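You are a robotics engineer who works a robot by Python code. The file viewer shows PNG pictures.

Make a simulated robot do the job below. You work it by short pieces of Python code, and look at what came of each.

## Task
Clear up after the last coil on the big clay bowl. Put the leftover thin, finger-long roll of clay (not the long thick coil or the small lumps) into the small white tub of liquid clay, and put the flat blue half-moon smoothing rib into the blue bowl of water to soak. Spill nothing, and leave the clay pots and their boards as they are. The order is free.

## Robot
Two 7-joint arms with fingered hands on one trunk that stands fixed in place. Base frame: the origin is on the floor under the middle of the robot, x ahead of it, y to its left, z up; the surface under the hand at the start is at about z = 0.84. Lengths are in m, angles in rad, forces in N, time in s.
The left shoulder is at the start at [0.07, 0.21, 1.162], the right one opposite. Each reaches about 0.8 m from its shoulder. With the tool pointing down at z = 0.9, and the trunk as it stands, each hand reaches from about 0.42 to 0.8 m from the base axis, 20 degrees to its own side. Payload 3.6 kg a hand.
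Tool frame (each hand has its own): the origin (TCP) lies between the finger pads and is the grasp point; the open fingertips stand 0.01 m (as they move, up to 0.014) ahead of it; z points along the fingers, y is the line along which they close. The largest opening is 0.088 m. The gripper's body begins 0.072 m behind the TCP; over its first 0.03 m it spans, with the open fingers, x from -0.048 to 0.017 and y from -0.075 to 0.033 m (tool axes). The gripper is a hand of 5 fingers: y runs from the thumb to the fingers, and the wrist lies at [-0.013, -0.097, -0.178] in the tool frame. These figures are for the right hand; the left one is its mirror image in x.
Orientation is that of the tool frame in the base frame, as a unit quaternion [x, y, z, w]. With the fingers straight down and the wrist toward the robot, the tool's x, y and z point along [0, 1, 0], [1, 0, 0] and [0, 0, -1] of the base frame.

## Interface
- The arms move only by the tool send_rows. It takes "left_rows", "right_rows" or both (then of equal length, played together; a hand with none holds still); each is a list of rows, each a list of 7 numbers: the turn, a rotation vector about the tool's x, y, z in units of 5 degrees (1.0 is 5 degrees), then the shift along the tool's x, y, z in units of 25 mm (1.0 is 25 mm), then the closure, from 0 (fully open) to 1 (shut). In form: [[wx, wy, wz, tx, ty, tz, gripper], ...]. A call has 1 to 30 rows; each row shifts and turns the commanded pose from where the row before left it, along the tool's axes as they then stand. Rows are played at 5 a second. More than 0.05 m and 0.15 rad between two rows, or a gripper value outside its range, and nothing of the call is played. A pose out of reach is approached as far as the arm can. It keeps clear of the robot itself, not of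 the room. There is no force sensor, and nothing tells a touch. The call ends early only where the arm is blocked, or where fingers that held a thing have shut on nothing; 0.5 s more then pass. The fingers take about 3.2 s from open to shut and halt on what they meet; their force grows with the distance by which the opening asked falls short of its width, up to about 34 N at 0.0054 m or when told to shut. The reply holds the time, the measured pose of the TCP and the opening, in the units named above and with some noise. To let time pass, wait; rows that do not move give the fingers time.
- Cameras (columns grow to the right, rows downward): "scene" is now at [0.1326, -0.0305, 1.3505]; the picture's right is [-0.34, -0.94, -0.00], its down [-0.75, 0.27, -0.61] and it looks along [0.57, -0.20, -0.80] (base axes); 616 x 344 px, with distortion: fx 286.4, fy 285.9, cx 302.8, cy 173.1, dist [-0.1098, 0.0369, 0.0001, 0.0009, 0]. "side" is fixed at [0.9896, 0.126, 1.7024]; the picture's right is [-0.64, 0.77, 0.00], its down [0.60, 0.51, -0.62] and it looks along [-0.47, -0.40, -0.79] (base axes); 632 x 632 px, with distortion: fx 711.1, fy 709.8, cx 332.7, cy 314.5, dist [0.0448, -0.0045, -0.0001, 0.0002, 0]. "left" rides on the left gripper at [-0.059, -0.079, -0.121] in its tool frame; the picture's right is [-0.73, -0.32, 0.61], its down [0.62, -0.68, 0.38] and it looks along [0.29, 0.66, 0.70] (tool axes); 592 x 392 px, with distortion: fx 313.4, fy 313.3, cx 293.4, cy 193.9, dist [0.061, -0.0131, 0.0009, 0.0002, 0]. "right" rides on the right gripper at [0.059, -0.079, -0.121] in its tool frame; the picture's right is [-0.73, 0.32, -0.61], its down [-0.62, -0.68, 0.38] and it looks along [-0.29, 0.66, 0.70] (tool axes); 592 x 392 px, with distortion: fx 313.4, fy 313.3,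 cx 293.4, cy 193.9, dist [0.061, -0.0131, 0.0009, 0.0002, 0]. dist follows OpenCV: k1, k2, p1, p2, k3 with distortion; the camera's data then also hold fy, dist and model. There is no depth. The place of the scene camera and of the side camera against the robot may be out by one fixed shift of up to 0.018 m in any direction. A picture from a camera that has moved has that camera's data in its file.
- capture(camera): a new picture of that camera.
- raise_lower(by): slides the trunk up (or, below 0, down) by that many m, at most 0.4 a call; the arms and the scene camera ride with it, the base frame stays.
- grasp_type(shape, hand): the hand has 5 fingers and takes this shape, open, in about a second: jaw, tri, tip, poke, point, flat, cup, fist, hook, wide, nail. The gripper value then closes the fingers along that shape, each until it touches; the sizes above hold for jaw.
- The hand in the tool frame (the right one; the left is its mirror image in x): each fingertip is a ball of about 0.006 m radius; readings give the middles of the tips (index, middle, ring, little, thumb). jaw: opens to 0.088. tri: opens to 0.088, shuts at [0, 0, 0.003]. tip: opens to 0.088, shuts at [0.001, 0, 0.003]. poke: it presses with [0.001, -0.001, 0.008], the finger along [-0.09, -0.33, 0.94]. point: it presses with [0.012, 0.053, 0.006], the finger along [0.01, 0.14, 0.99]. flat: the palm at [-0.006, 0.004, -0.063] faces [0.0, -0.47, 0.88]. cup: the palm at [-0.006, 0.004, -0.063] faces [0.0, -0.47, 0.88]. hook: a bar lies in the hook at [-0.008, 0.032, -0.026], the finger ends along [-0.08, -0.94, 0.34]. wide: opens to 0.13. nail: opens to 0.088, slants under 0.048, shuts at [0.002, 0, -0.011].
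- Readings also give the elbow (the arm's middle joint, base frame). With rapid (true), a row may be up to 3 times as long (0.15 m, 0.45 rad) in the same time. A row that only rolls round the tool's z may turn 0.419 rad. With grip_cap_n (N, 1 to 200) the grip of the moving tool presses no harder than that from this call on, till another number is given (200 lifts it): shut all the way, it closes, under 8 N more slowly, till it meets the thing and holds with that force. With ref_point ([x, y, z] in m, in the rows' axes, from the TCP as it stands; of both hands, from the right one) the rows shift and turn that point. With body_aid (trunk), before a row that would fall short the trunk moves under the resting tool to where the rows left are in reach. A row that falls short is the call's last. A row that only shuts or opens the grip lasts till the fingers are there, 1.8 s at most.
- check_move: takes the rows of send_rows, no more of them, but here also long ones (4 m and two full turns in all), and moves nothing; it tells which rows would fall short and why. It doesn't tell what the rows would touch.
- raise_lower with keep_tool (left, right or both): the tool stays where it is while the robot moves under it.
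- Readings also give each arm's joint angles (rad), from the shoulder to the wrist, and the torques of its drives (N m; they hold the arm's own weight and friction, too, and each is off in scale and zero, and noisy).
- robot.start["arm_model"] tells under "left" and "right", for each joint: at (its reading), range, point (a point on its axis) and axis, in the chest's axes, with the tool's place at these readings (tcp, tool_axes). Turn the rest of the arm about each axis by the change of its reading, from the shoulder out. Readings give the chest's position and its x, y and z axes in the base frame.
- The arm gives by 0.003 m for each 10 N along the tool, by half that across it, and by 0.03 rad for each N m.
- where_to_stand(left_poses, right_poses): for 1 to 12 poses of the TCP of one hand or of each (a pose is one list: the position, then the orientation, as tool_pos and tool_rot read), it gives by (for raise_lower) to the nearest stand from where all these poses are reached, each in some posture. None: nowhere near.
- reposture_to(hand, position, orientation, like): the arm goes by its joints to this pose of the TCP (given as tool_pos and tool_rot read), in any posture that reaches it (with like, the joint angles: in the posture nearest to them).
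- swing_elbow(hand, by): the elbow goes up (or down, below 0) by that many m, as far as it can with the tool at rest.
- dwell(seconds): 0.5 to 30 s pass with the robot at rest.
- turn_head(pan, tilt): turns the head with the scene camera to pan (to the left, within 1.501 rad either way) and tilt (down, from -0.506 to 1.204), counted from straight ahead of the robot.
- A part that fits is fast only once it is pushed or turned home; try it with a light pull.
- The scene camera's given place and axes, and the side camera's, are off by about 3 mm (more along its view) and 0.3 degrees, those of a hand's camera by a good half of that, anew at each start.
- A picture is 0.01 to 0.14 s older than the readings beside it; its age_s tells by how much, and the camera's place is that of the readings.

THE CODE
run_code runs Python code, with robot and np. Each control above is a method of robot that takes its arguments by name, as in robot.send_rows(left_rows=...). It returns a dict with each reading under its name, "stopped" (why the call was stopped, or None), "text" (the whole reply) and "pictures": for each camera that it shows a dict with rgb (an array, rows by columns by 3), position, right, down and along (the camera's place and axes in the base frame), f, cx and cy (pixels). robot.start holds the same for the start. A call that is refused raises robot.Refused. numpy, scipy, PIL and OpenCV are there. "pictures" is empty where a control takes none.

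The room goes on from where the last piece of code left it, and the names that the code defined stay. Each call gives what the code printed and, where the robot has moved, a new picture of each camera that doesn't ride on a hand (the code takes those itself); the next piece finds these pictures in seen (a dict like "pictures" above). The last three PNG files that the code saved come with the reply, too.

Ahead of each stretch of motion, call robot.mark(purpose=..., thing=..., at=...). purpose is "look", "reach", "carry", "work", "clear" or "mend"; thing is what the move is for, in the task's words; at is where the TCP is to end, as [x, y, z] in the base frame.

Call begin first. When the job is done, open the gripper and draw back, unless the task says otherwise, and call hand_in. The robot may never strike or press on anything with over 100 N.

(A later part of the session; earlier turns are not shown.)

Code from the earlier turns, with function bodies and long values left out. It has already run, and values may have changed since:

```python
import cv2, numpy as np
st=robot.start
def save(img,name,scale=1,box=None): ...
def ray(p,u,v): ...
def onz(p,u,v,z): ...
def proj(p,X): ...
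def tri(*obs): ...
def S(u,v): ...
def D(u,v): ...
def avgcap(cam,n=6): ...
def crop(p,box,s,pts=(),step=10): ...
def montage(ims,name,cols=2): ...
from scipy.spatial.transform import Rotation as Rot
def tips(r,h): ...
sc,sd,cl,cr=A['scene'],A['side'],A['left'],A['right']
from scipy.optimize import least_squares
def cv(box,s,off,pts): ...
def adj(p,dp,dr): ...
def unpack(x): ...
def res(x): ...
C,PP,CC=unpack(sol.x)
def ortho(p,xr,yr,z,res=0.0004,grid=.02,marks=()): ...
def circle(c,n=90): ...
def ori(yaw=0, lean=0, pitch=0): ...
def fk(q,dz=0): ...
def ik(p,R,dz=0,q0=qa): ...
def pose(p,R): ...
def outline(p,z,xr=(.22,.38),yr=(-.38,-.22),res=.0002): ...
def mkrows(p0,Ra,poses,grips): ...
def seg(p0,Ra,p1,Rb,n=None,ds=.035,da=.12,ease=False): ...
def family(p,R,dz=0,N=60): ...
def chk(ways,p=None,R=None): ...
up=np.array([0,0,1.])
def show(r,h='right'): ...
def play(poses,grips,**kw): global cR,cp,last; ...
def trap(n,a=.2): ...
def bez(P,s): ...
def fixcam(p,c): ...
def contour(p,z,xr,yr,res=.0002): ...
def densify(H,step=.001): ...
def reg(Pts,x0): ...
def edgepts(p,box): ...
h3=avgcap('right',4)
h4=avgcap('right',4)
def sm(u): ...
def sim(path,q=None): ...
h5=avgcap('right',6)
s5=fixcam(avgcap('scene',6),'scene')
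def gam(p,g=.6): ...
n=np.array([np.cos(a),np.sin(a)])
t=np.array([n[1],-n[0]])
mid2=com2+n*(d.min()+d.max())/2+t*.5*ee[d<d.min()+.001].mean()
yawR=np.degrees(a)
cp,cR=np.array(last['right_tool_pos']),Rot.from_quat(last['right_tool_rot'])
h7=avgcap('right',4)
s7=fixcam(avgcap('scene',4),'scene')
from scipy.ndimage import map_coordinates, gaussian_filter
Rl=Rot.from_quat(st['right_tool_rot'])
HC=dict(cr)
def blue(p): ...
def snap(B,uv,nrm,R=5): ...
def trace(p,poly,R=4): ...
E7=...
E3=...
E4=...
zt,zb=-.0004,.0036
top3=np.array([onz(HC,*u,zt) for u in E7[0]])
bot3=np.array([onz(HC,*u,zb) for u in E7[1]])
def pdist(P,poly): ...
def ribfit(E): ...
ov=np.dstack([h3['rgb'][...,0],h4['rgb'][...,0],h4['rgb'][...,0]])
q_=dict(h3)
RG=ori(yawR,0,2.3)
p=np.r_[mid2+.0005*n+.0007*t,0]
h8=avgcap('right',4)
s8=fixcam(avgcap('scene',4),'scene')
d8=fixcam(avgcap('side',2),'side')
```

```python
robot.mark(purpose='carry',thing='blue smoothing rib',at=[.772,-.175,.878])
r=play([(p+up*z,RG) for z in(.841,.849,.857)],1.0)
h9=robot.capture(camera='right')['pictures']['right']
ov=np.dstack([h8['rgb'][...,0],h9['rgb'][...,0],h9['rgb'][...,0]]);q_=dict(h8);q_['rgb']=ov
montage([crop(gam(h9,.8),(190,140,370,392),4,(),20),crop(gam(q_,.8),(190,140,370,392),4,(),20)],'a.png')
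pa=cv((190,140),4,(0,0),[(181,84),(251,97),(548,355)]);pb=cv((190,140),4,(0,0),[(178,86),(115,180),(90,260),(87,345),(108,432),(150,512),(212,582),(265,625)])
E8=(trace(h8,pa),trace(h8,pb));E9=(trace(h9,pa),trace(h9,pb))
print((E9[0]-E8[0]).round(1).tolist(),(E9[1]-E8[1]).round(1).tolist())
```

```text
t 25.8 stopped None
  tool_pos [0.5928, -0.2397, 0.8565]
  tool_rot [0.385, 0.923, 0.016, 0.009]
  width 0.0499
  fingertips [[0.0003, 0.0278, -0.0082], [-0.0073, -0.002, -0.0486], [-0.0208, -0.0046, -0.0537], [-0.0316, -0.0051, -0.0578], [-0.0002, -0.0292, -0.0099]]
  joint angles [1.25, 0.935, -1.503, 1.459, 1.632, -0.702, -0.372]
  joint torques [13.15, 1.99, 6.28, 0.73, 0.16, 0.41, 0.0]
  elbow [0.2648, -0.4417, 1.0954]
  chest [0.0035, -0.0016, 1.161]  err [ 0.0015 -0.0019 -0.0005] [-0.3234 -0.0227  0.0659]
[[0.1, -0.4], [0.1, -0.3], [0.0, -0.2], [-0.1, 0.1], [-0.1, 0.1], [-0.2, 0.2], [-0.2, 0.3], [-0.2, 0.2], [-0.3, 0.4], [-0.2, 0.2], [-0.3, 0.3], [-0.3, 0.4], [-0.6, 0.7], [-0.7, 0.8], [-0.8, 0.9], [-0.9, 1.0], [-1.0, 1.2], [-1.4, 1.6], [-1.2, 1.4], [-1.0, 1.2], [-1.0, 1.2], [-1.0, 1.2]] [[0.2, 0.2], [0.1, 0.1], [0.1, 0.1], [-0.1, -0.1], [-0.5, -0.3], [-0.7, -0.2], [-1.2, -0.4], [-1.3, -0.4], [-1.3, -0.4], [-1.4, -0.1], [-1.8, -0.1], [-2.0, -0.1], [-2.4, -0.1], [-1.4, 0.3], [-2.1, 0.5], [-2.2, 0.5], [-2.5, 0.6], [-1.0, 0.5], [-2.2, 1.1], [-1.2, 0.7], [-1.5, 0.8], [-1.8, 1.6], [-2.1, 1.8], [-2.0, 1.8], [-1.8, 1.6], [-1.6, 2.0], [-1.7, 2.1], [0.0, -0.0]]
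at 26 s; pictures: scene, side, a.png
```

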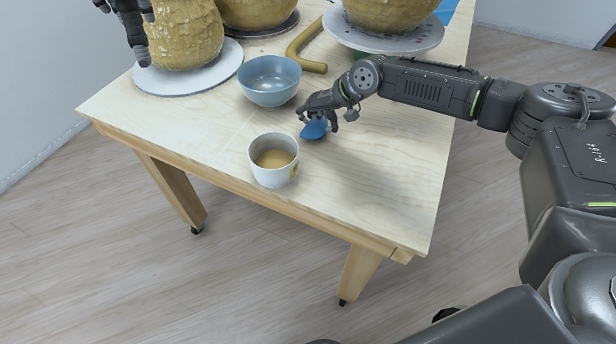

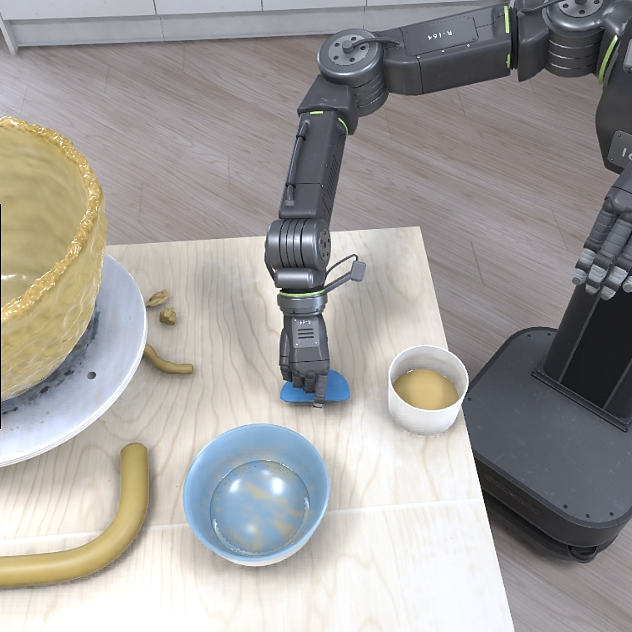

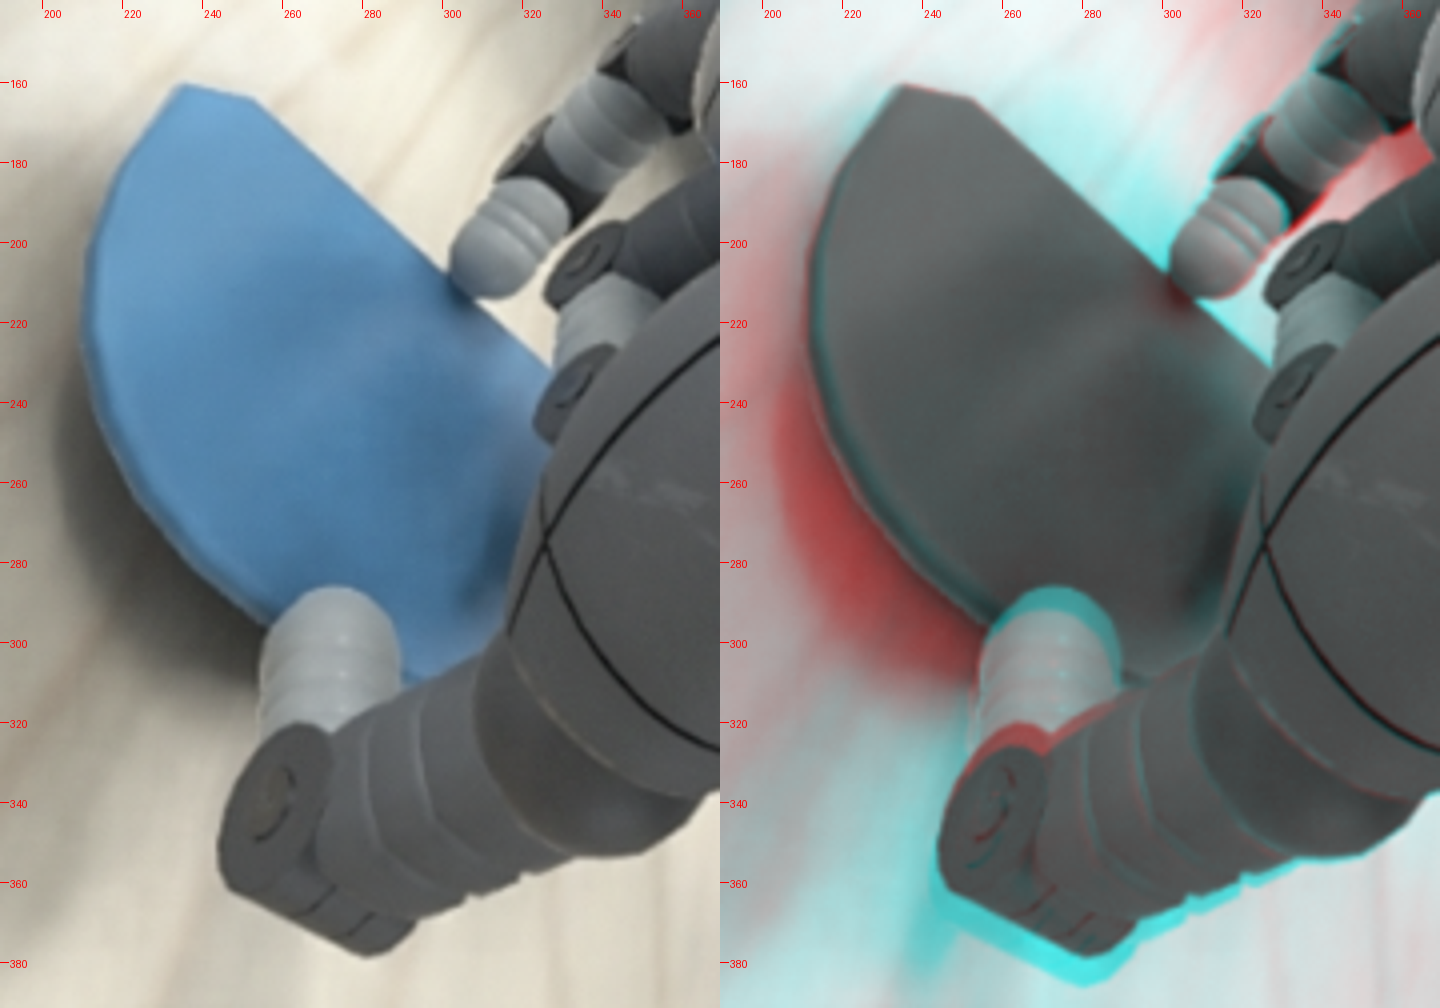

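```python
BW=np.array([.772,-.175,.877]);dv=BW[:2]-cp[:2];L=np.linalg.norm(dv)
prof=[(.002,.871),(.010,.897),(.026,.922),(.052,.938),(.088,.945),(.126,.944),(.160,.937),(.182,.924),(.190,.904),(.191,.886),(.191,.877)]
path=[(np.r_[cp[:2]+dv*a_/.191,z],ori(yawR+(22-yawR)*sm((i+1)/9),0,2.3+9.7*sm((i+1)/9))) for i,(a_,z) in enumerate(prof)]
sim(path);r=chk(path)
if 'every row' in r['text']:
    r=play(path,1.0)
    h10=robot.capture(camera='right')['pictures']['right'];d10=fixcam(robot.capture(camera='side')['pictures']['side'],'side')
    crop(h10,(0,0,592,392),2,proj(h10,np.vstack([circle(CC['bowl'],40),circle([*CC['bowl'][:2],.8672,.0606],30)])),50).save('a.png')
    crop(d10,(150,340,390,590),4,step=20).save('b.png')
```

```text
[ 0.593 -0.237  0.871] [ 1.27  0.94 -1.5   1.47  1.63 -0.72 -0.34] 0.0 elb [ 0.27 -0.44  1.1 ] [0.217 0.211 0.206 0.278] tub 0.149
[ 0.601 -0.235  0.897] [ 1.32  0.94 -1.49  1.49  1.6  -0.74 -0.27] 0.0 elb [ 0.27 -0.44  1.11] [0.214 0.211 0.204 0.277] tub 0.151
[ 0.616 -0.229  0.922] [ 1.36  0.92 -1.48  1.47  1.57 -0.76 -0.18] 0.0 elb [ 0.28 -0.44  1.12] [0.209 0.208 0.201 0.274] tub 0.156
[ 0.641 -0.221  0.938] [ 1.39  0.86 -1.48  1.41  1.53 -0.75 -0.1 ] 0.0 elb [ 0.29 -0.42  1.13] [0.203 0.202 0.194 0.267] tub 0.167
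[ 0.675 -0.209  0.945] [ 1.41  0.76 -1.48  1.27  1.5  -0.73 -0.05] 0.0 elb [ 0.31 -0.4   1.13] [0.196 0.194 0.186 0.259] tub 0.188
[ 0.711 -0.196  0.944] [ 1.41  0.63 -1.48  1.09  1.49 -0.7  -0.05] 0.0 elb [ 0.33 -0.37  1.12] [0.193 0.187 0.18  0.253] tub 0.214
[ 0.743 -0.185  0.937] [ 1.4   0.49 -1.46  0.87  1.51 -0.67 -0.09] 0.0 elb [ 0.35 -0.33  1.12] [0.193 0.183 0.177 0.25 ] tub 0.24
[ 0.763 -0.178  0.924] [ 1.38  0.37 -1.43  0.67  1.55 -0.63 -0.18] 0.0 elb [ 0.36 -0.3   1.11] [0.195 0.182 0.177 0.25 ] tub 0.258
[ 0.771 -0.175  0.904] [ 1.35  0.29 -1.39  0.51  1.59 -0.61 -0.29] 0.0 elb [ 0.37 -0.27  1.1 ] [0.196 0.182 0.178 0.25 ] tub 0.265
[ 0.772 -0.175  0.886] [ 1.32  0.24 -1.35  0.41  1.63 -0.59 -0.4 ] 0.0 elb [ 0.37 -0.25  1.09] [0.196 0.182 0.177 0.25 ] tub 0.266
[ 0.772 -0.175  0.877] [ 1.31  0.2  -1.32  0.33  1.66 -0.58 -0.48] 0.0 elb [ 0.37 -0.24  1.09] [0.196 0.182 0.177 0.25 ] tub 0.266
every row is in reach
t 28.7 stopped None
  tool_pos [0.7735, -0.1745, 0.8767]
  tool_rot [0.556, 0.824, 0.087, 0.061]
  width 0.0437
  fingertips [[0.0009, 0.0286, -0.0095], [-0.0073, -0.002, -0.0486], [-0.0208, -0.0046, -0.0537], [-0.0316, -0.0051, -0.0578], [0.0006, -0.0292, -0.0111]]
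  joint angles [1.304, 0.239, -1.321, 0.417, 1.592, -0.579, -0.396]
  joint torques [16.78, 0.95, 2.64, 1.41, 0.12, 0.62, 0.05]
  elbow [0.3663, -0.2552, 1.0859]
  chest [0.0046, 0.0002, 1.1608]  err [ 0.0015  0.0005 -0.0003] [-0.1261 -0.2673 -0.0424]
at 29 s; pictures: scene, side, a.png, b.png
```

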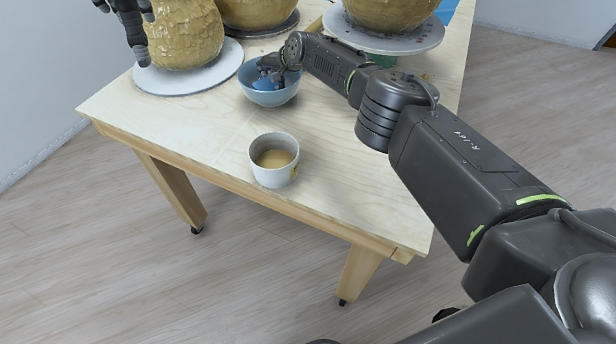

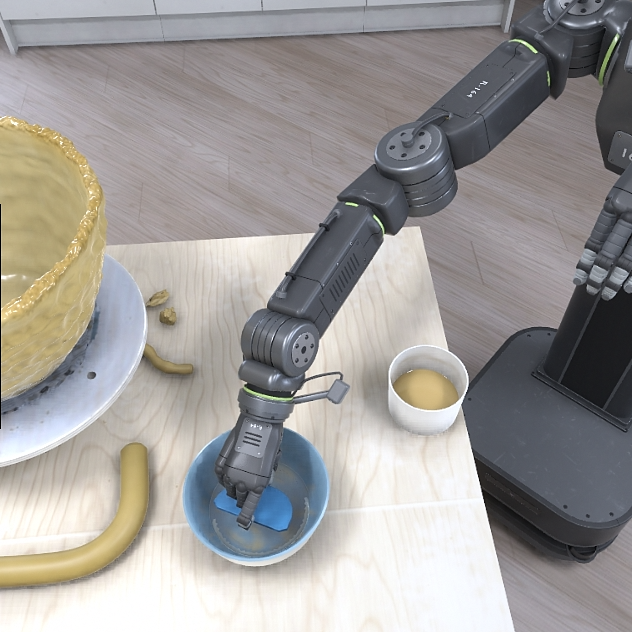

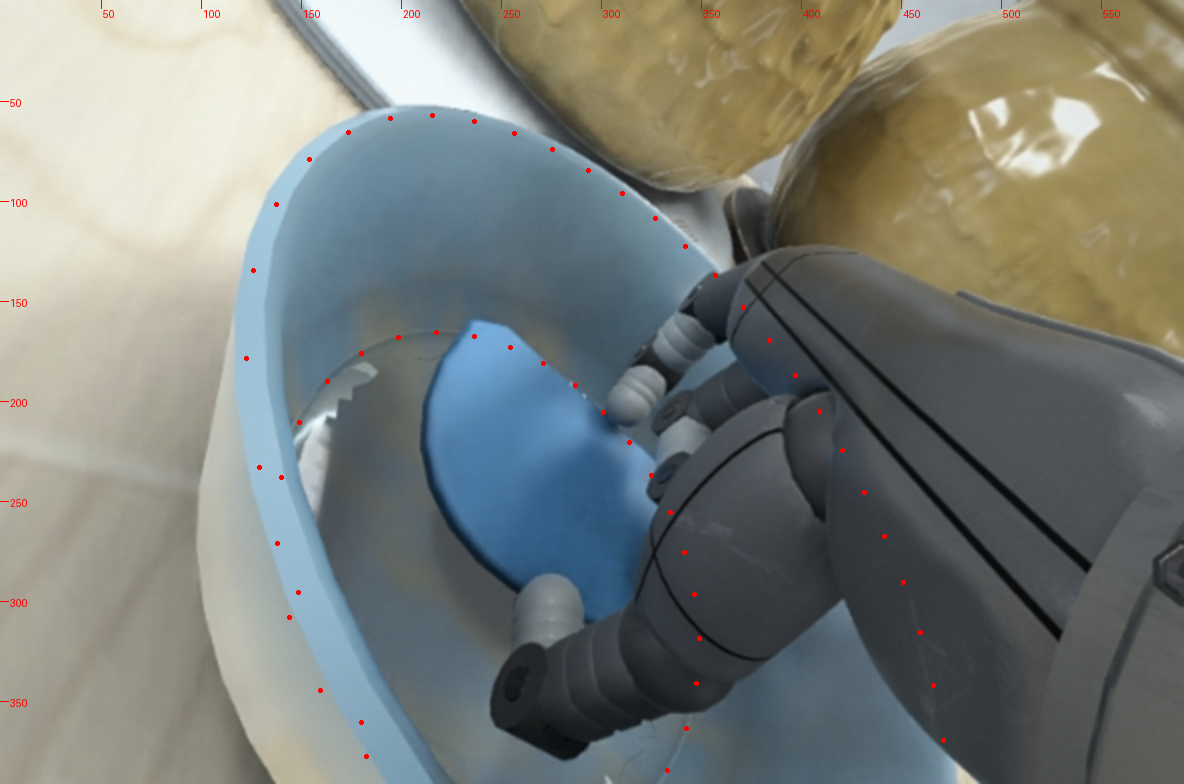

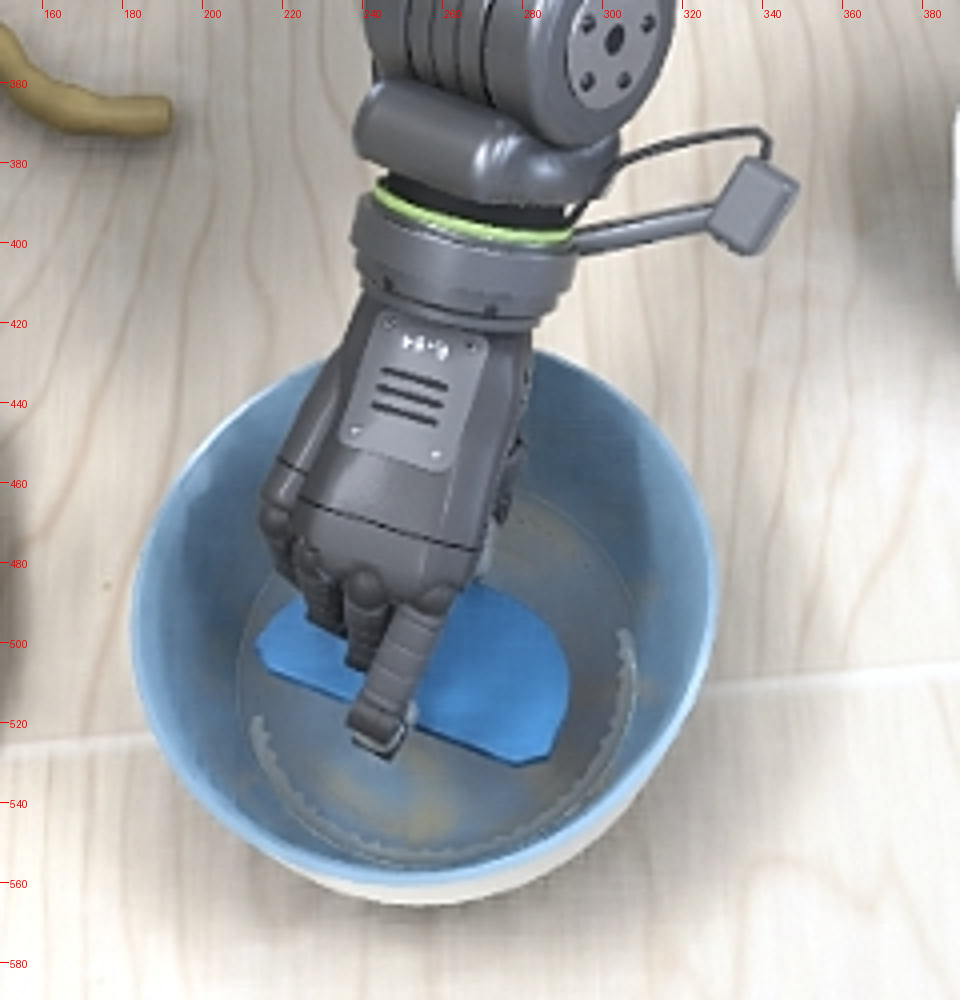

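```python
robot.mark(purpose='clear',thing='blue smoothing rib',at=[.755,-.18,.955])
Rb=cR;b0=cp.copy()
path=[(b0,Rb),(b0+[0,0,.008],Rb),(b0+[0,0,.028],Rb),(b0+[-.001,0,.052],Rb),(b0+[-.007,-.002,.07],Rb),(np.array([.755,-.18,.955]),Rb)]
r=play(path,.34)
h11=avgcap('right',3);d11=fixcam(avgcap('side',4),'side');s11=fixcam(avgcap('scene',4),'scene')
crop(h11,(0,0,592,392),2,(),50).save('a.png')
montage([crop(d11,(150,390,350,590),4,step=20),crop(s11,(220,10,340,130),6)],'b.png')
p5=np.array([0.6385, -0.2351, 0.9633]);R5=Rot.from_quat([0.475, 0.877, 0.061, 0.031])
for nm,a_,b_ in(('thumb knuckle',(875,545),(492,512)),('thumb tip',(920,388),(400,475)),('index tip',(960,258),(303,440))):
    X,e=tri((h5,*cv((230,170),4,(700,0),[a_])[0]),(s5,*cv((285,45),14,(0,0),[b_])[0]));print(nm,R5.inv().apply(X-p5),e)
```

```text
t 31.9 stopped None
  tool_pos [0.756, -0.1806, 0.9556]
  tool_rot [0.556, 0.824, 0.087, 0.061]
  width 0.0584
  fingertips [[-0.0005, 0.0351, -0.0042], [-0.007, -0.002, -0.04], [-0.0214, -0.006, -0.0475], [-0.0297, -0.0072, -0.0527], [0.0, -0.0359, -0.0066]]
  joint angles [1.45, 0.475, -1.489, 0.871, 1.454, -0.665, 0.016]
  joint torques [17.37, 1.11, 4.76, 0.9, -0.01, 0.55, 0.07]
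  elbow [0.3516, -0.3226, 1.1269]
  chest [0.0045, -0.0, 1.1612]  err [ 0.001  -0.0006  0.0006] [-0.1261 -0.2673 -0.0424]
thumb knuckle [ 0.0014 -0.0276 -0.0151] [np.float64(0.0004338826660576651), np.float64(0.0004338826660574794)]
thumb tip [ 0.0025 -0.0102 -0.0134] [np.float64(0.0003586849553536277), np.float64(0.0003586849553534616)]
index tip [ 0.0032  0.0081 -0.0109] [np.float64(0.0010641847040688023), np.float64(0.0010641847040685484)]
at 32 s; pictures: scene, side, a.png, b.png
```

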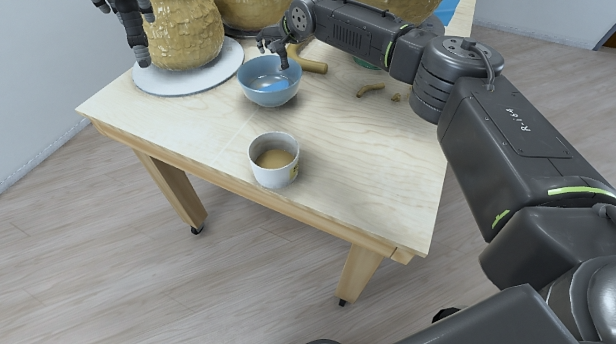

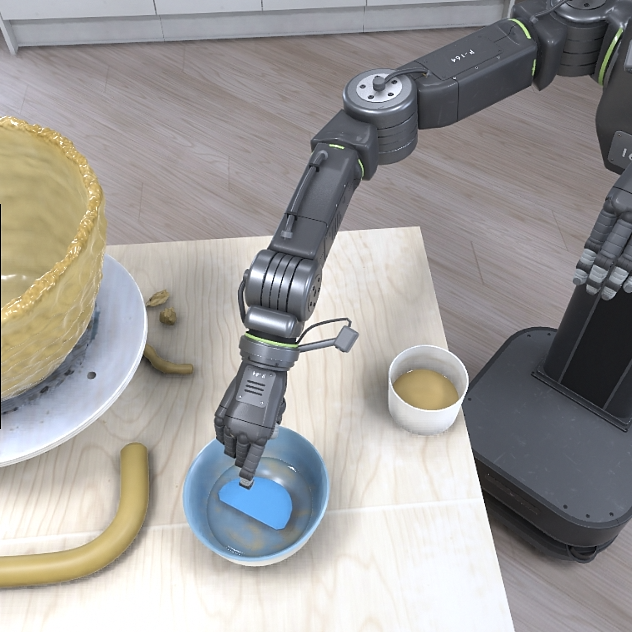

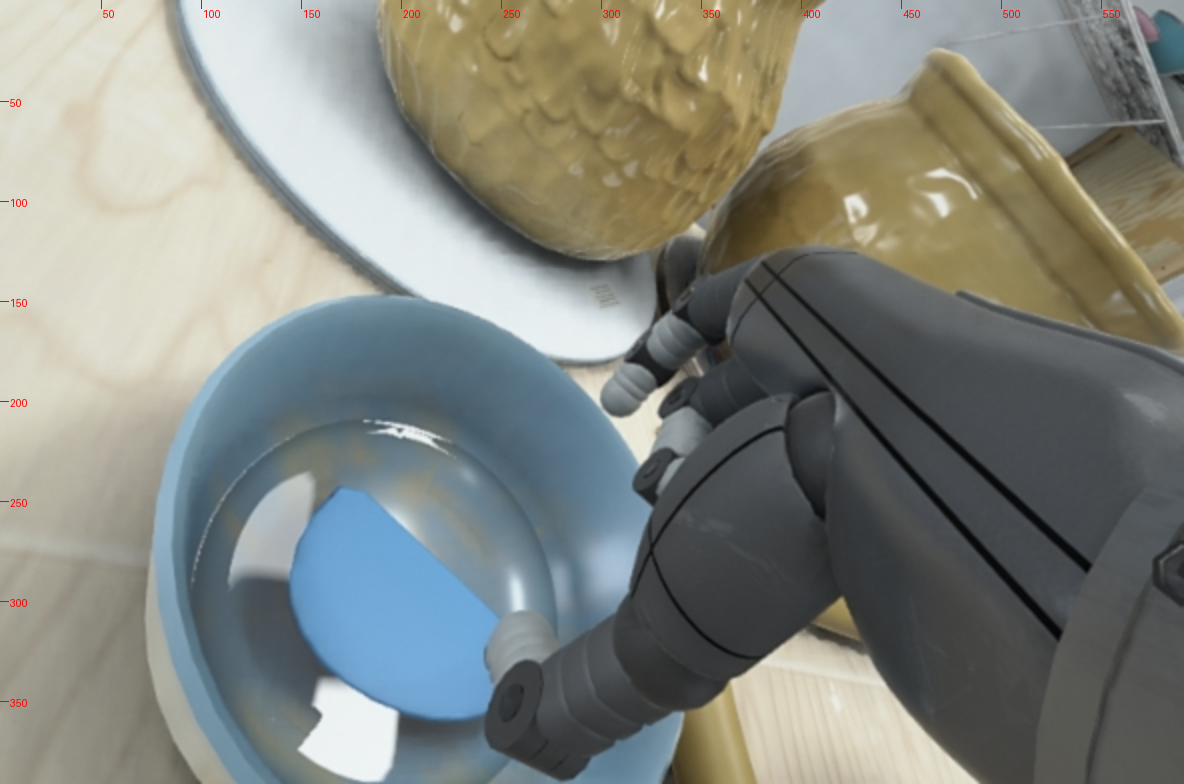

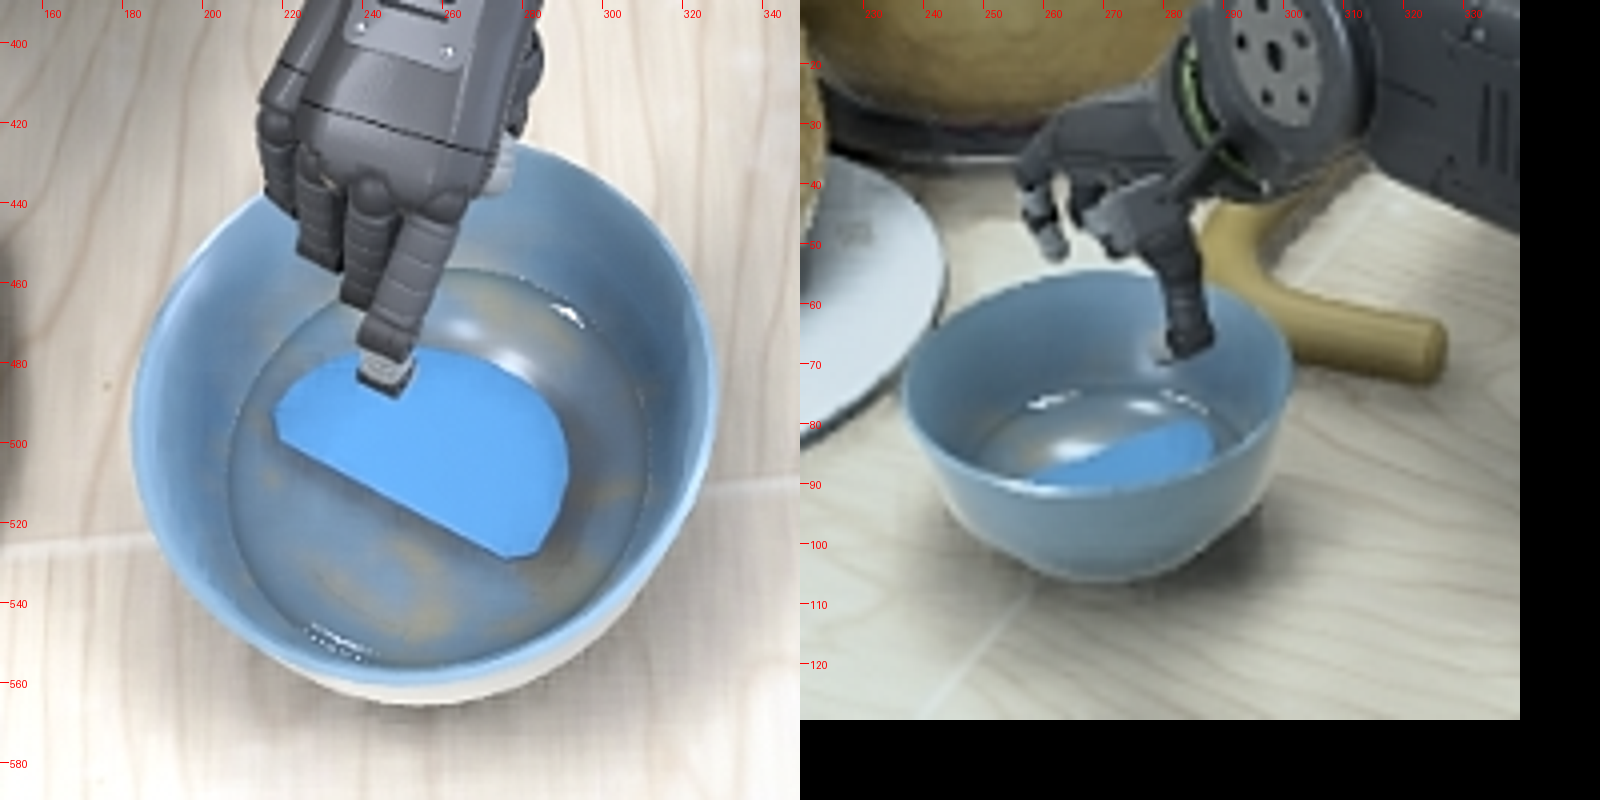

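```python
sidepts=[((1090,505),(1090,562)),((1040,505),(1040,564)),((995,502),(990,562)),((958,490),(945,561)),((915,479),(892,542)),((880,447),(843,497)),((862,410),(812,460))]
CL=[]
for a_,b_ in sidepts:
    u=np.array(cv((130,280),6,(720,0),[a_,b_]));X=onz(C['side'],*u.mean(0),.8487)
    o,d1_=ray(C['side'],*u[0]);o,d2_=ray(C['side'],*u[1]);CL.append(X)
    print(X,'dia',round(np.linalg.norm(d1_-d2_)*np.linalg.norm(X-o),4))
CL=np.array(CL);dd=np.diff(CL,axis=0);print('normal yaw',np.degrees(np.arctan2(dd[:,0],-dd[:,1])),np.cumsum(np.linalg.norm(dd,axis=1)))
endB=onz(C['right'],*cv((215,135),6,(0,660),[(335,922)])[0],.8487);print(endB,np.linalg.norm(endB-CL[0]))
# rough hand model in tool frame: spheres
HS=[]
ax=np.array([0,-.603,-.797])
for x_ in(-.036,-.022,-.008,.005):
    for s_ in np.arange(0,.08,.01): HS.append(np.r_[np.array([x_,.020,-.068])+ax*s_,.014])
    HS+= [np.r_[x_,.03,-.05,.011],np.r_[x_,.032,-.035,.011],np.r_[x_,.012,-.03,.01]]
for s_ in np.arange(0,.06,.01): HS.append(np.r_[np.array([-.013,-.097,-.178])-ax*(s_+.025),.037])
HS.append(np.r_[-.013,-.097,-.178,.048]);HS.append(np.r_[.062,-.085,-.128,.02]);HS=np.array(HS)
def clearance(p_,R):
    X=p_+R.apply(HS[:,:3]);rad=np.hypot(*(X[:,:2]-CC['turn'][:2]).T)-.178;dz=np.maximum(.952-X[:,2],X[:,2]-1.19)
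    d=np.where((rad>0)|(dz>0),np.hypot(np.maximum(rad,0),np.maximum(dz,0)),np.maximum(rad,dz))-HS[:,3]
    out=[d.min()]
    for nm in('bowl','tub'):
        rad=np.hypot(*(X[:,:2]-CC[nm][:2]).T)-CC[nm][3];out.append((np.hypot(rad,np.maximum(X[:,2]-CC[nm][2],0))-HS[:,3]).min())
    out.append((X[:,2]-HS[:,3]).min()-.842);return np.round(out,3)
PIN=np.array([.0013,-.001,-.0108])
for G,yw in((CL[2],33),(CL[3],26)):
    for ln in(20,25,30,35,40):
        R=ori(yw,ln);p_=G-R.apply(PIN);print(G,yw,ln,clearance(p_,R),ik(p_,R,0,np.array([1.2,.8,-1.4,1.1,1,-.6,-.3]))[0].round(2))
```

```text
[ 0.6813 -0.3966  0.8487] dia 0.0135
[ 0.689  -0.4054  0.8487] dia 0.014
[ 0.6957 -0.4146  0.8487] dia 0.0142
[ 0.7007 -0.4234  0.8487] dia 0.017
[ 0.7051 -0.4353  0.8487] dia 0.0158
[ 0.704  -0.4514  0.8487] dia 0.0146
[ 0.7006 -0.4641  0.8487] dia 0.0166
normal yaw [ 41.2181  36.2378  29.293   20.1603  -3.6886 -15.1502] [0.0118 0.0231 0.0332 0.0459 0.0621 0.0752]
[ 0.705  -0.4879  0.8487] 0.09432733134937567
[ 0.6957 -0.4146  0.8487] 33 20 [0.    0.123 0.205 0.013] [ 1.14  0.68 -1.13  0.65  1.47 -0.71 -0.88]
[ 0.6957 -0.4146  0.8487] 33 25 [0.007 0.12  0.197 0.013] [ 1.14  0.73 -1.23  0.78  1.38 -0.62 -0.74]
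[ 0.6957 -0.4146  0.8487] 33 30 [0.013 0.118 0.19  0.011] [ 1.16  0.77 -1.34  0.87  1.24 -0.54 -0.57]
[ 0.6957 -0.4146  0.8487] 33 35 [0.019 0.116 0.185 0.01 ] [ 1.16  0.8  -1.4   0.95  1.04 -0.49 -0.39]
[ 0.6957 -0.4146  0.8487] 33 40 [0.025 0.113 0.18  0.009] [ 1.14  0.81 -1.39  1.01  0.81 -0.48 -0.22]
[ 0.7007 -0.4234  0.8487] 26 20 [-0.006  0.13   0.201  0.013] [ 1.17  0.66 -1.18  0.62  1.39 -0.67 -0.7 ]
[ 0.7007 -0.4234  0.8487] 26 25 [-0.001  0.127  0.193  0.013] [ 1.17  0.71 -1.29  0.74  1.27 -0.6  -0.54]
[ 0.7007 -0.4234  0.8487] 26 30 [0.005 0.123 0.186 0.011] [ 1.18  0.74 -1.37  0.83  1.1  -0.56 -0.36]
[ 0.7007 -0.4234  0.8487] 26 35 [0.011 0.121 0.18  0.01 ] [ 1.17  0.76 -1.39  0.9   0.9  -0.54 -0.19]
[ 0.7007 -0.4234  0.8487] 26 40 [0.017 0.118 0.176 0.009] [ 1.14  0.76 -1.37  0.96  0.68 -0.56 -0.06]
at 32 s; pictures: none, as the robot has not moved
```

```python
G=CL[2].copy();G[2]=.8495;RR=ori(33,35);zt_=RR.apply([0,0,1.]);PG=G-RR.apply(PIN);pre=PG-.03*zt_
ss=trap(15,.3);w=(cR.inv()*RR).as_rotvec()
path=[(bez([cp,[.70,-.26,.97],pre-.07*zt_,pre],s),cR*Rot.from_rotvec(w*sm(s*1.25))) for s in ss]
sim(path)
for p_,R in path: print(clearance(p_,R))
r=chk(path+[(PG,RR)])
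if 'every row' in r['text'] and min(clearance(*q_).min() for q_ in path)>.015:
    robot.mark(purpose='reach',thing='thin roll of clay',at=[float(v) for v in PG])
    r=play(path,list(.34+.296*sm(ss*1.3)),grip_cap_n=200)
    h12=avgcap('right',4);d12=fixcam(avgcap('side',4),'side');s12=fixcam(avgcap('scene',4),'scene')
    tp=tips(r,'right')[[0,4]]
    crop(h12,(100,60,500,392),3,proj(h12,np.vstack([CL,tp,tp+.03*zt_])),20).save('a.png')
    montage([crop(d12,(110,260,290,440),4,proj(d12,tp),step=20),crop(s12,(310,20,430,140),6,proj(s12,tp))],'b.png')
```

```text
[ 0.753 -0.183  0.955] [ 1.44  0.47 -1.48  0.85  1.47 -0.66 -0.01] 0.0 elb [ 0.35 -0.32  1.13] [0.193 0.186 0.179 0.252] tub 0.25
[ 0.748 -0.19   0.957] [ 1.44  0.51 -1.49  0.9   1.46 -0.66  0.01] 0.0 elb [ 0.35 -0.33  1.13] [0.187 0.183 0.175 0.248] tub 0.247
[ 0.74  -0.204  0.958] [ 1.45  0.56 -1.5   0.97  1.44 -0.67  0.03] 0.0 elb [ 0.34 -0.35  1.13] [0.176 0.18  0.17  0.242] tub 0.244
[ 0.729 -0.223  0.958] [ 1.46  0.63 -1.52  1.05  1.39 -0.68  0.05] 0.0 elb [ 0.33 -0.37  1.13] [0.162 0.178 0.164 0.236] tub 0.243
[ 0.717 -0.248  0.955] [ 1.47  0.7  -1.55  1.14  1.32 -0.69  0.06] 0.0 elb [ 0.32 -0.39  1.14] [0.143 0.177 0.16  0.229] tub 0.245
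[ 0.707 -0.273  0.95 ] [ 1.48  0.76 -1.59  1.21  1.23 -0.69  0.06] 0.0 elb [ 0.31 -0.4   1.14] [0.124 0.179 0.157 0.223] tub 0.252
[ 0.698 -0.298  0.942] [ 1.48  0.81 -1.62  1.27  1.13 -0.7   0.06] 0.0 elb [ 0.3  -0.41  1.14] [0.107 0.18  0.154 0.217] tub 0.262
[ 0.691 -0.322  0.933] [ 1.48  0.84 -1.65  1.31  1.04 -0.69  0.05] 0.0 elb [ 0.29 -0.42  1.14] [0.09  0.181 0.151 0.211] tub 0.275
[ 0.687 -0.344  0.921] [ 1.46  0.87 -1.68  1.32  0.96 -0.67  0.04] 0.0 elb [ 0.29 -0.43  1.14] [0.075 0.18  0.147 0.203] tub 0.29
[ 0.684 -0.365  0.908] [ 1.44  0.89 -1.7   1.3   0.92 -0.64  0.02] 0.0 elb [ 0.28 -0.43  1.13] [0.061 0.175 0.14  0.194] tub 0.305
[ 0.684 -0.383  0.894] [ 1.42  0.9  -1.71  1.26  0.93 -0.58 -0.02] 0.0 elb [ 0.28 -0.43  1.13] [0.048 0.167 0.13  0.184] tub 0.32
[ 0.686 -0.394  0.882] [ 1.4   0.89 -1.71  1.2   0.96 -0.54 -0.05] 0.0 elb [ 0.28 -0.43  1.12] [0.039 0.159 0.122 0.175] tub 0.331
[ 0.689 -0.401  0.873] [ 1.38  0.88 -1.72  1.16  0.99 -0.5  -0.09] 0.0 elb [ 0.28 -0.43  1.12] [0.032 0.153 0.116 0.17 ] tub 0.338
[ 0.69  -0.405  0.868] [ 1.37  0.87 -1.72  1.13  1.01 -0.48 -0.11] 0.0 elb [ 0.29 -0.43  1.11] [0.029 0.15  0.113 0.166] tub 0.342
[ 0.691 -0.406  0.866] [ 1.37  0.86 -1.73  1.12  1.01 -0.48 -0.11] 0.0 elb [ 0.29 -0.42  1.11] [0.027 0.149 0.112 0.165] tub 0.344
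[0.136 0.072 0.149 0.135]
[0.133 0.07  0.149 0.136]
[0.125 0.066 0.149 0.137]
[0.115 0.064 0.148 0.137]
[0.1   0.058 0.144 0.133]
[0.085 0.055 0.139 0.127]
[0.072 0.053 0.135 0.117]
[0.059 0.055 0.133 0.106]
[0.047 0.064 0.135 0.092]
[0.035 0.077 0.142 0.078]
[0.022 0.089 0.153 0.064]
[0.019 0.098 0.161 0.052]
[0.018 0.103 0.166 0.043]
[0.019 0.105 0.169 0.037]
[0.018 0.106 0.17  0.036]
every row is in reach
t 35.7 stopped None
  tool_pos [0.6919, -0.405, 0.8659]
  tool_rot [0.457, 0.837, -0.144, 0.265]
  width 0.0322
  fingertips [[0.0012, 0.0218, -0.0093], [-0.007, -0.002, -0.04], [-0.0214, -0.006, -0.0475], [-0.0312, -0.0068, -0.0523], [0.0011, -0.0228, -0.01]]
  joint angles [1.374, 0.873, -1.716, 1.141, 0.983, -0.494, -0.086]
  joint torques [13.97, 1.71, 5.4, -0.25, -0.2, 0.42, 0.07]
  elbow [0.2834, -0.4252, 1.1122]
  chest [0.0036, -0.0024, 1.159]  err [ 0.0007  0.0007 -0.0001] [-0.0483 -0.1099 -0.248 ]
at 36 s; pictures: scene, side, a.png, b.png
```

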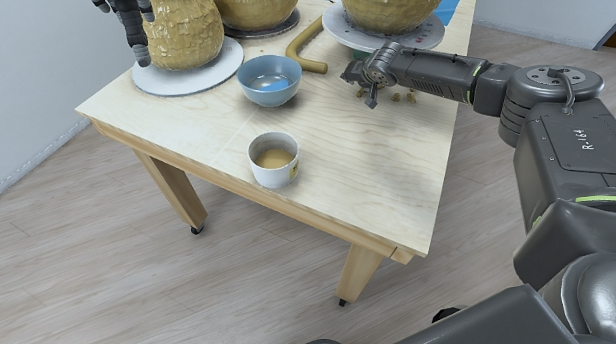

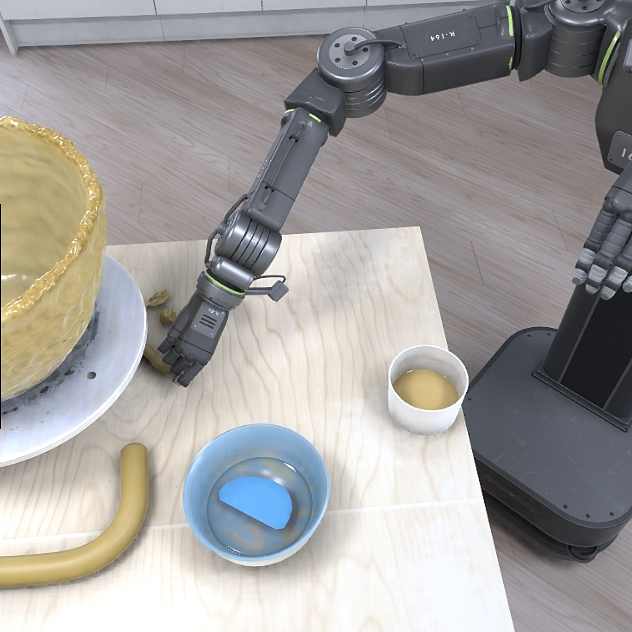

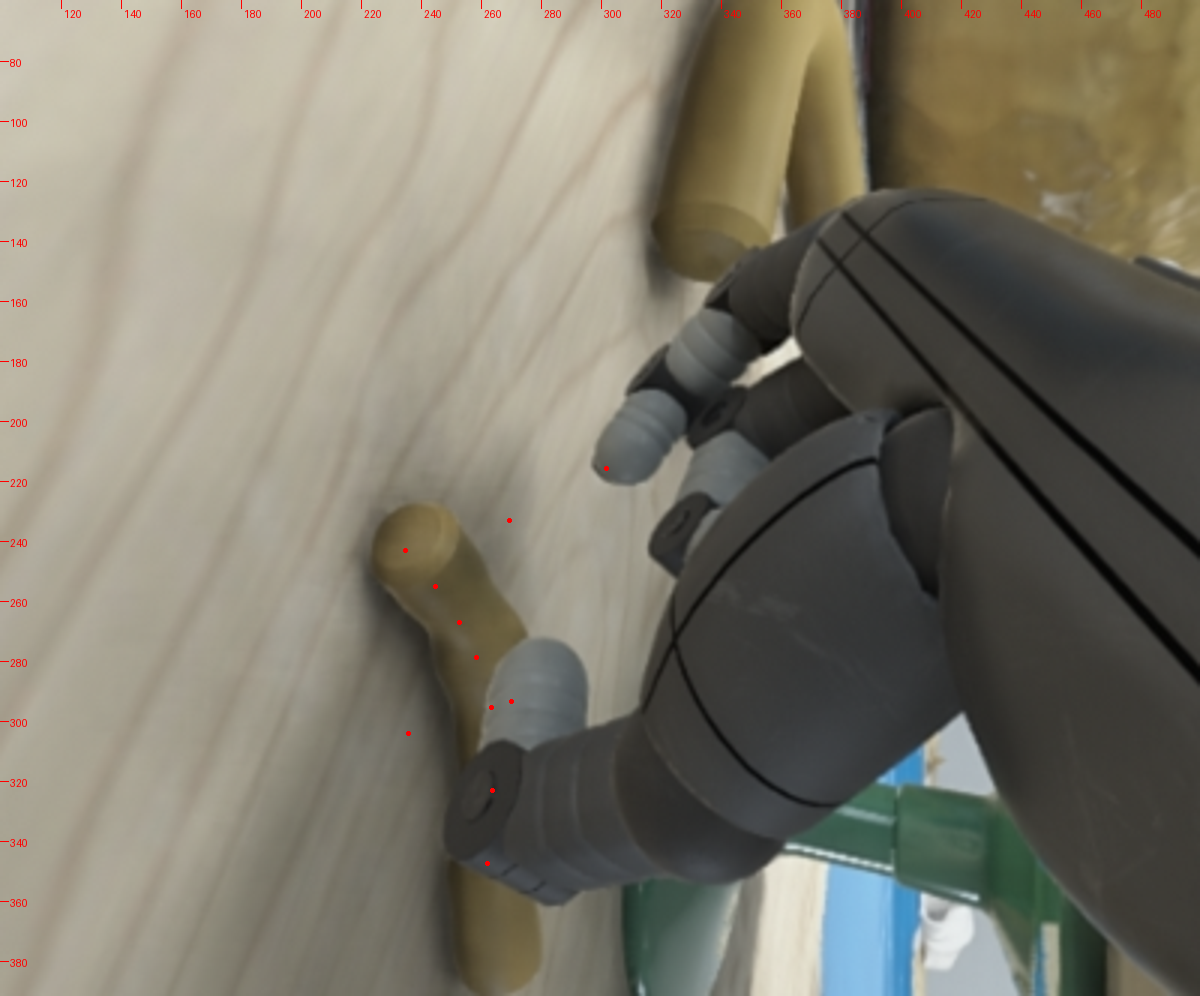

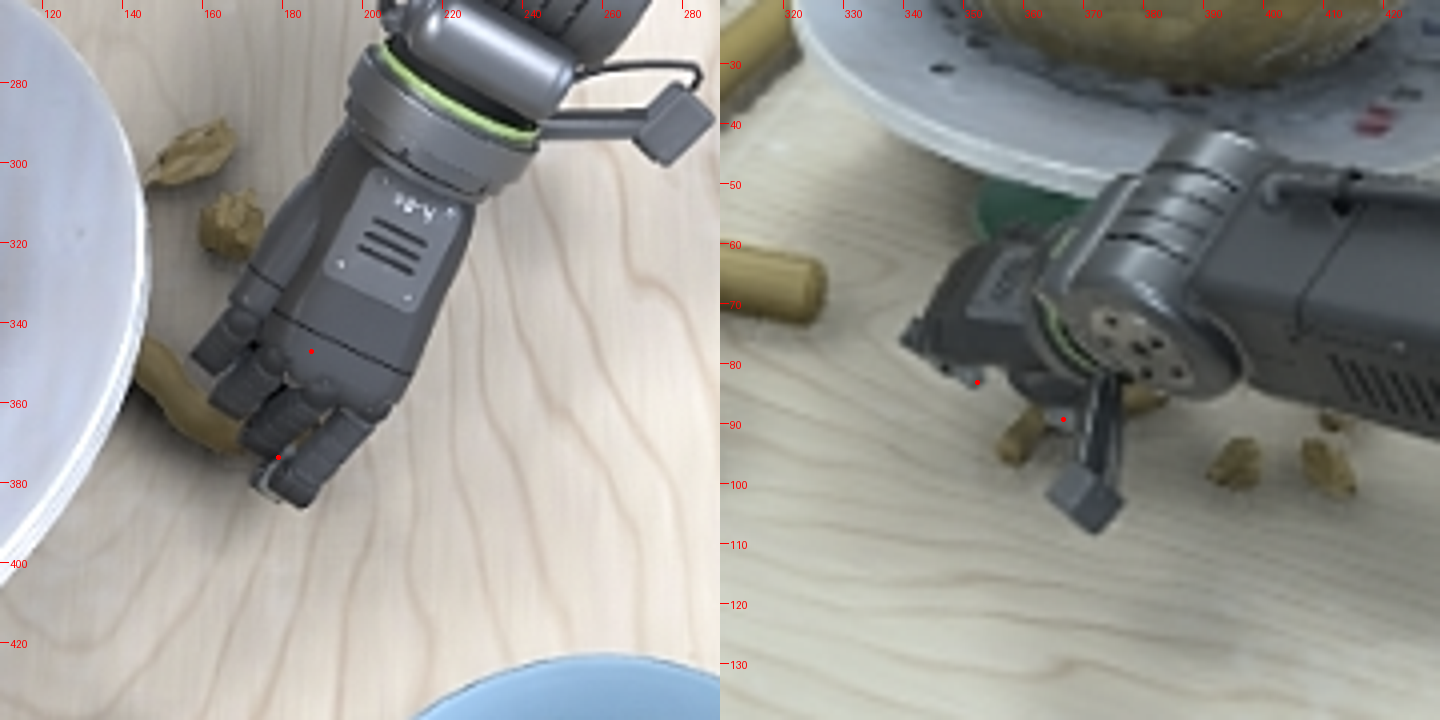

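```python
PG2=PG+np.array([0,0,-.0015])
r=play([(pre+(PG2-pre)*s,RR) for s in(.25,.55,.8,.94,1)],.636)
h13=avgcap('right',4);d13=fixcam(avgcap('side',4),'side');tp=tips(r,'right')[[0,4]];print(tp)
crop(gam(h13,.8),(180,170,380,392),4,(),20).save('a.png')
crop(d13,(110,260,290,440),4,proj(d13,tp),step=20).save('b.png')
```

```text
t 37.4 stopped None
  tool_pos [0.6999, -0.4212, 0.8434]
  tool_rot [0.457, 0.837, -0.144, 0.265]
  width 0.0322
  fingertips [[0.0012, 0.0218, -0.0093], [-0.007, -0.002, -0.04], [-0.0214, -0.006, -0.0475], [-0.0312, -0.0068, -0.0523], [0.0011, -0.0228, -0.01]]
  joint angles [1.351, 0.812, -1.77, 0.983, 1.119, -0.391, -0.202]
  joint torques [13.73, 2.4, 4.76, -0.71, -0.06, 0.53, 0.02]
  elbow [0.2945, -0.4135, 1.1069]
  chest [0.0036, -0.0024, 1.1591]  err [-0.0006 -0.0011  0.0035] [-0.0483 -0.1099 -0.248 ]
[[ 0.7148 -0.4041  0.8503]
 [ 0.6771 -0.4279  0.8509]]
at 37 s; pictures: scene, side, a.png, b.png
```

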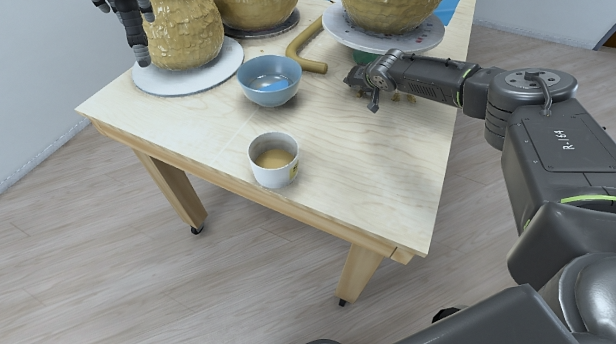

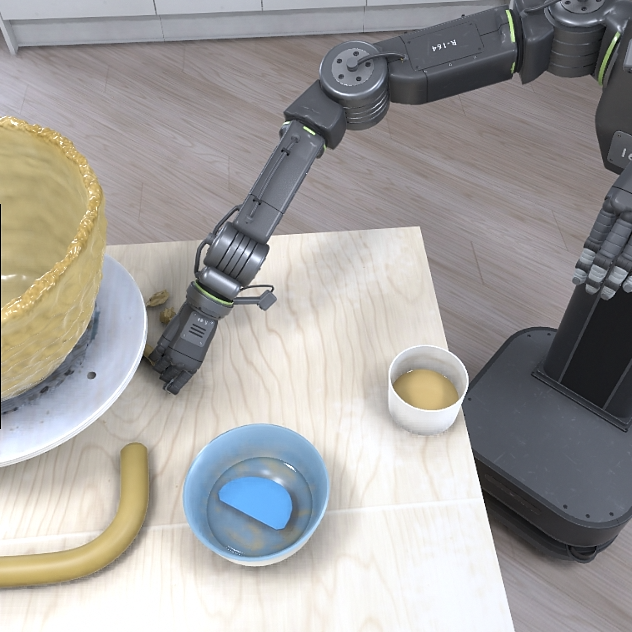

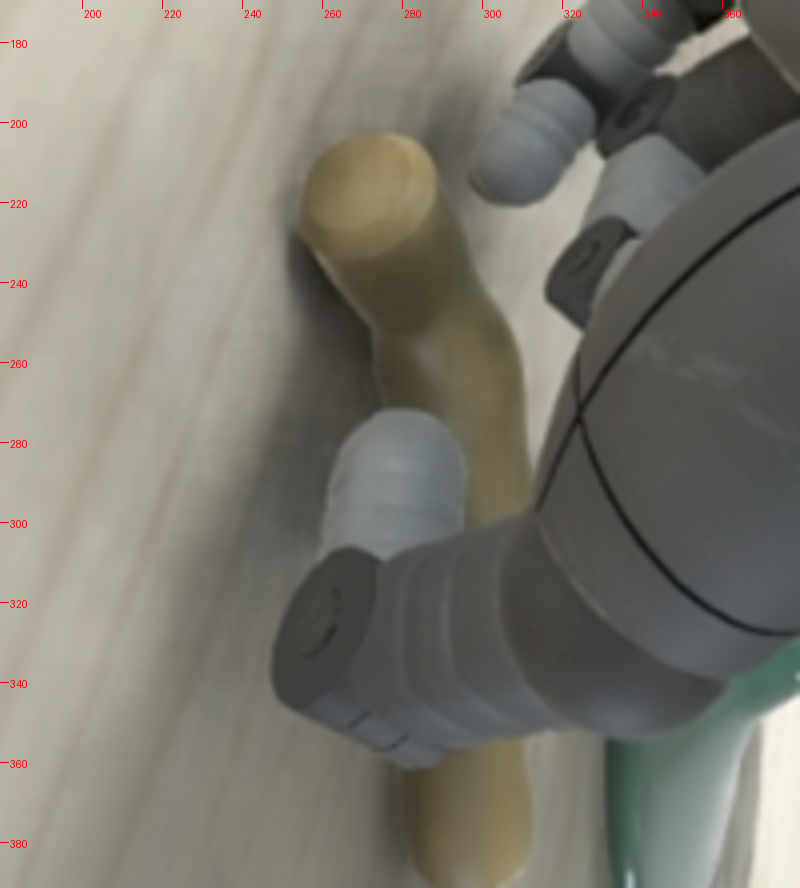

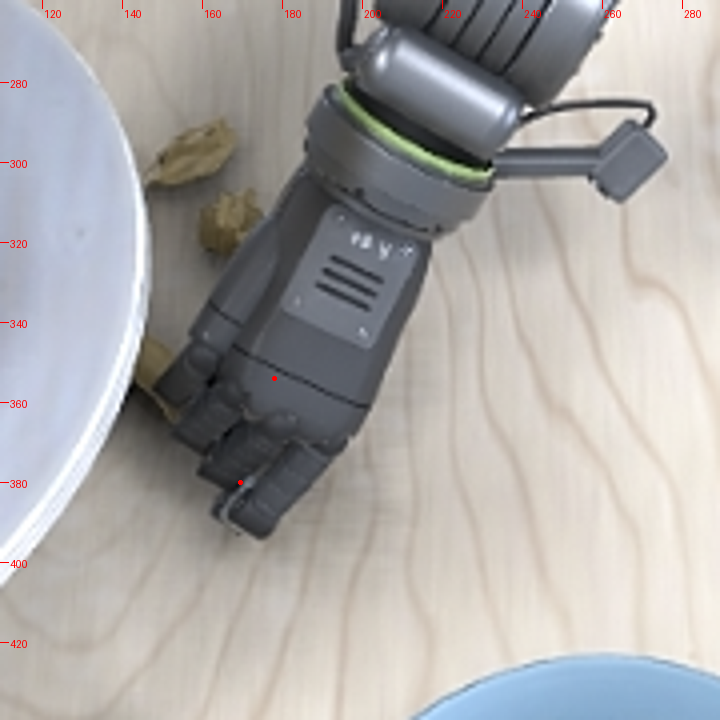

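```python
r=play([(PG2,RR)]*2,1.0,grip_cap_n=5)
h14=avgcap('right',2);d14=fixcam(avgcap('side',2),'side');tp=tips(r,'right')[[0,4]];print(tp)
crop(gam(h14,.8),(180,170,380,392),4,(),20).save('a.png')
```

```text
t 39.6 stopped None
  tool_pos [0.6998, -0.4212, 0.8436]
  tool_rot [0.457, 0.837, -0.144, 0.265]
  width 0.0065
  fingertips [[0.0031, 0.0064, -0.01], [-0.0062, -0.0033, -0.0461], [-0.0206, -0.0059, -0.0521], [-0.0303, -0.0066, -0.0568], [0.002, -0.0126, -0.0115]]
  joint angles [1.351, 0.812, -1.77, 0.983, 1.121, -0.391, -0.202]
  joint torques [13.77, 2.26, 4.6, -0.54, -0.1, 0.35, 0.05]
  elbow [0.2945, -0.4135, 1.1069]
  chest [0.0036, -0.0023, 1.1591]  err [-0.0007 -0.0011  0.0037] [-0.0483 -0.1099 -0.248 ]
[[ 0.7007 -0.4108  0.85  ]
 [ 0.6847 -0.4211  0.8518]]
at 40 s; pictures: scene, side, a.png
```

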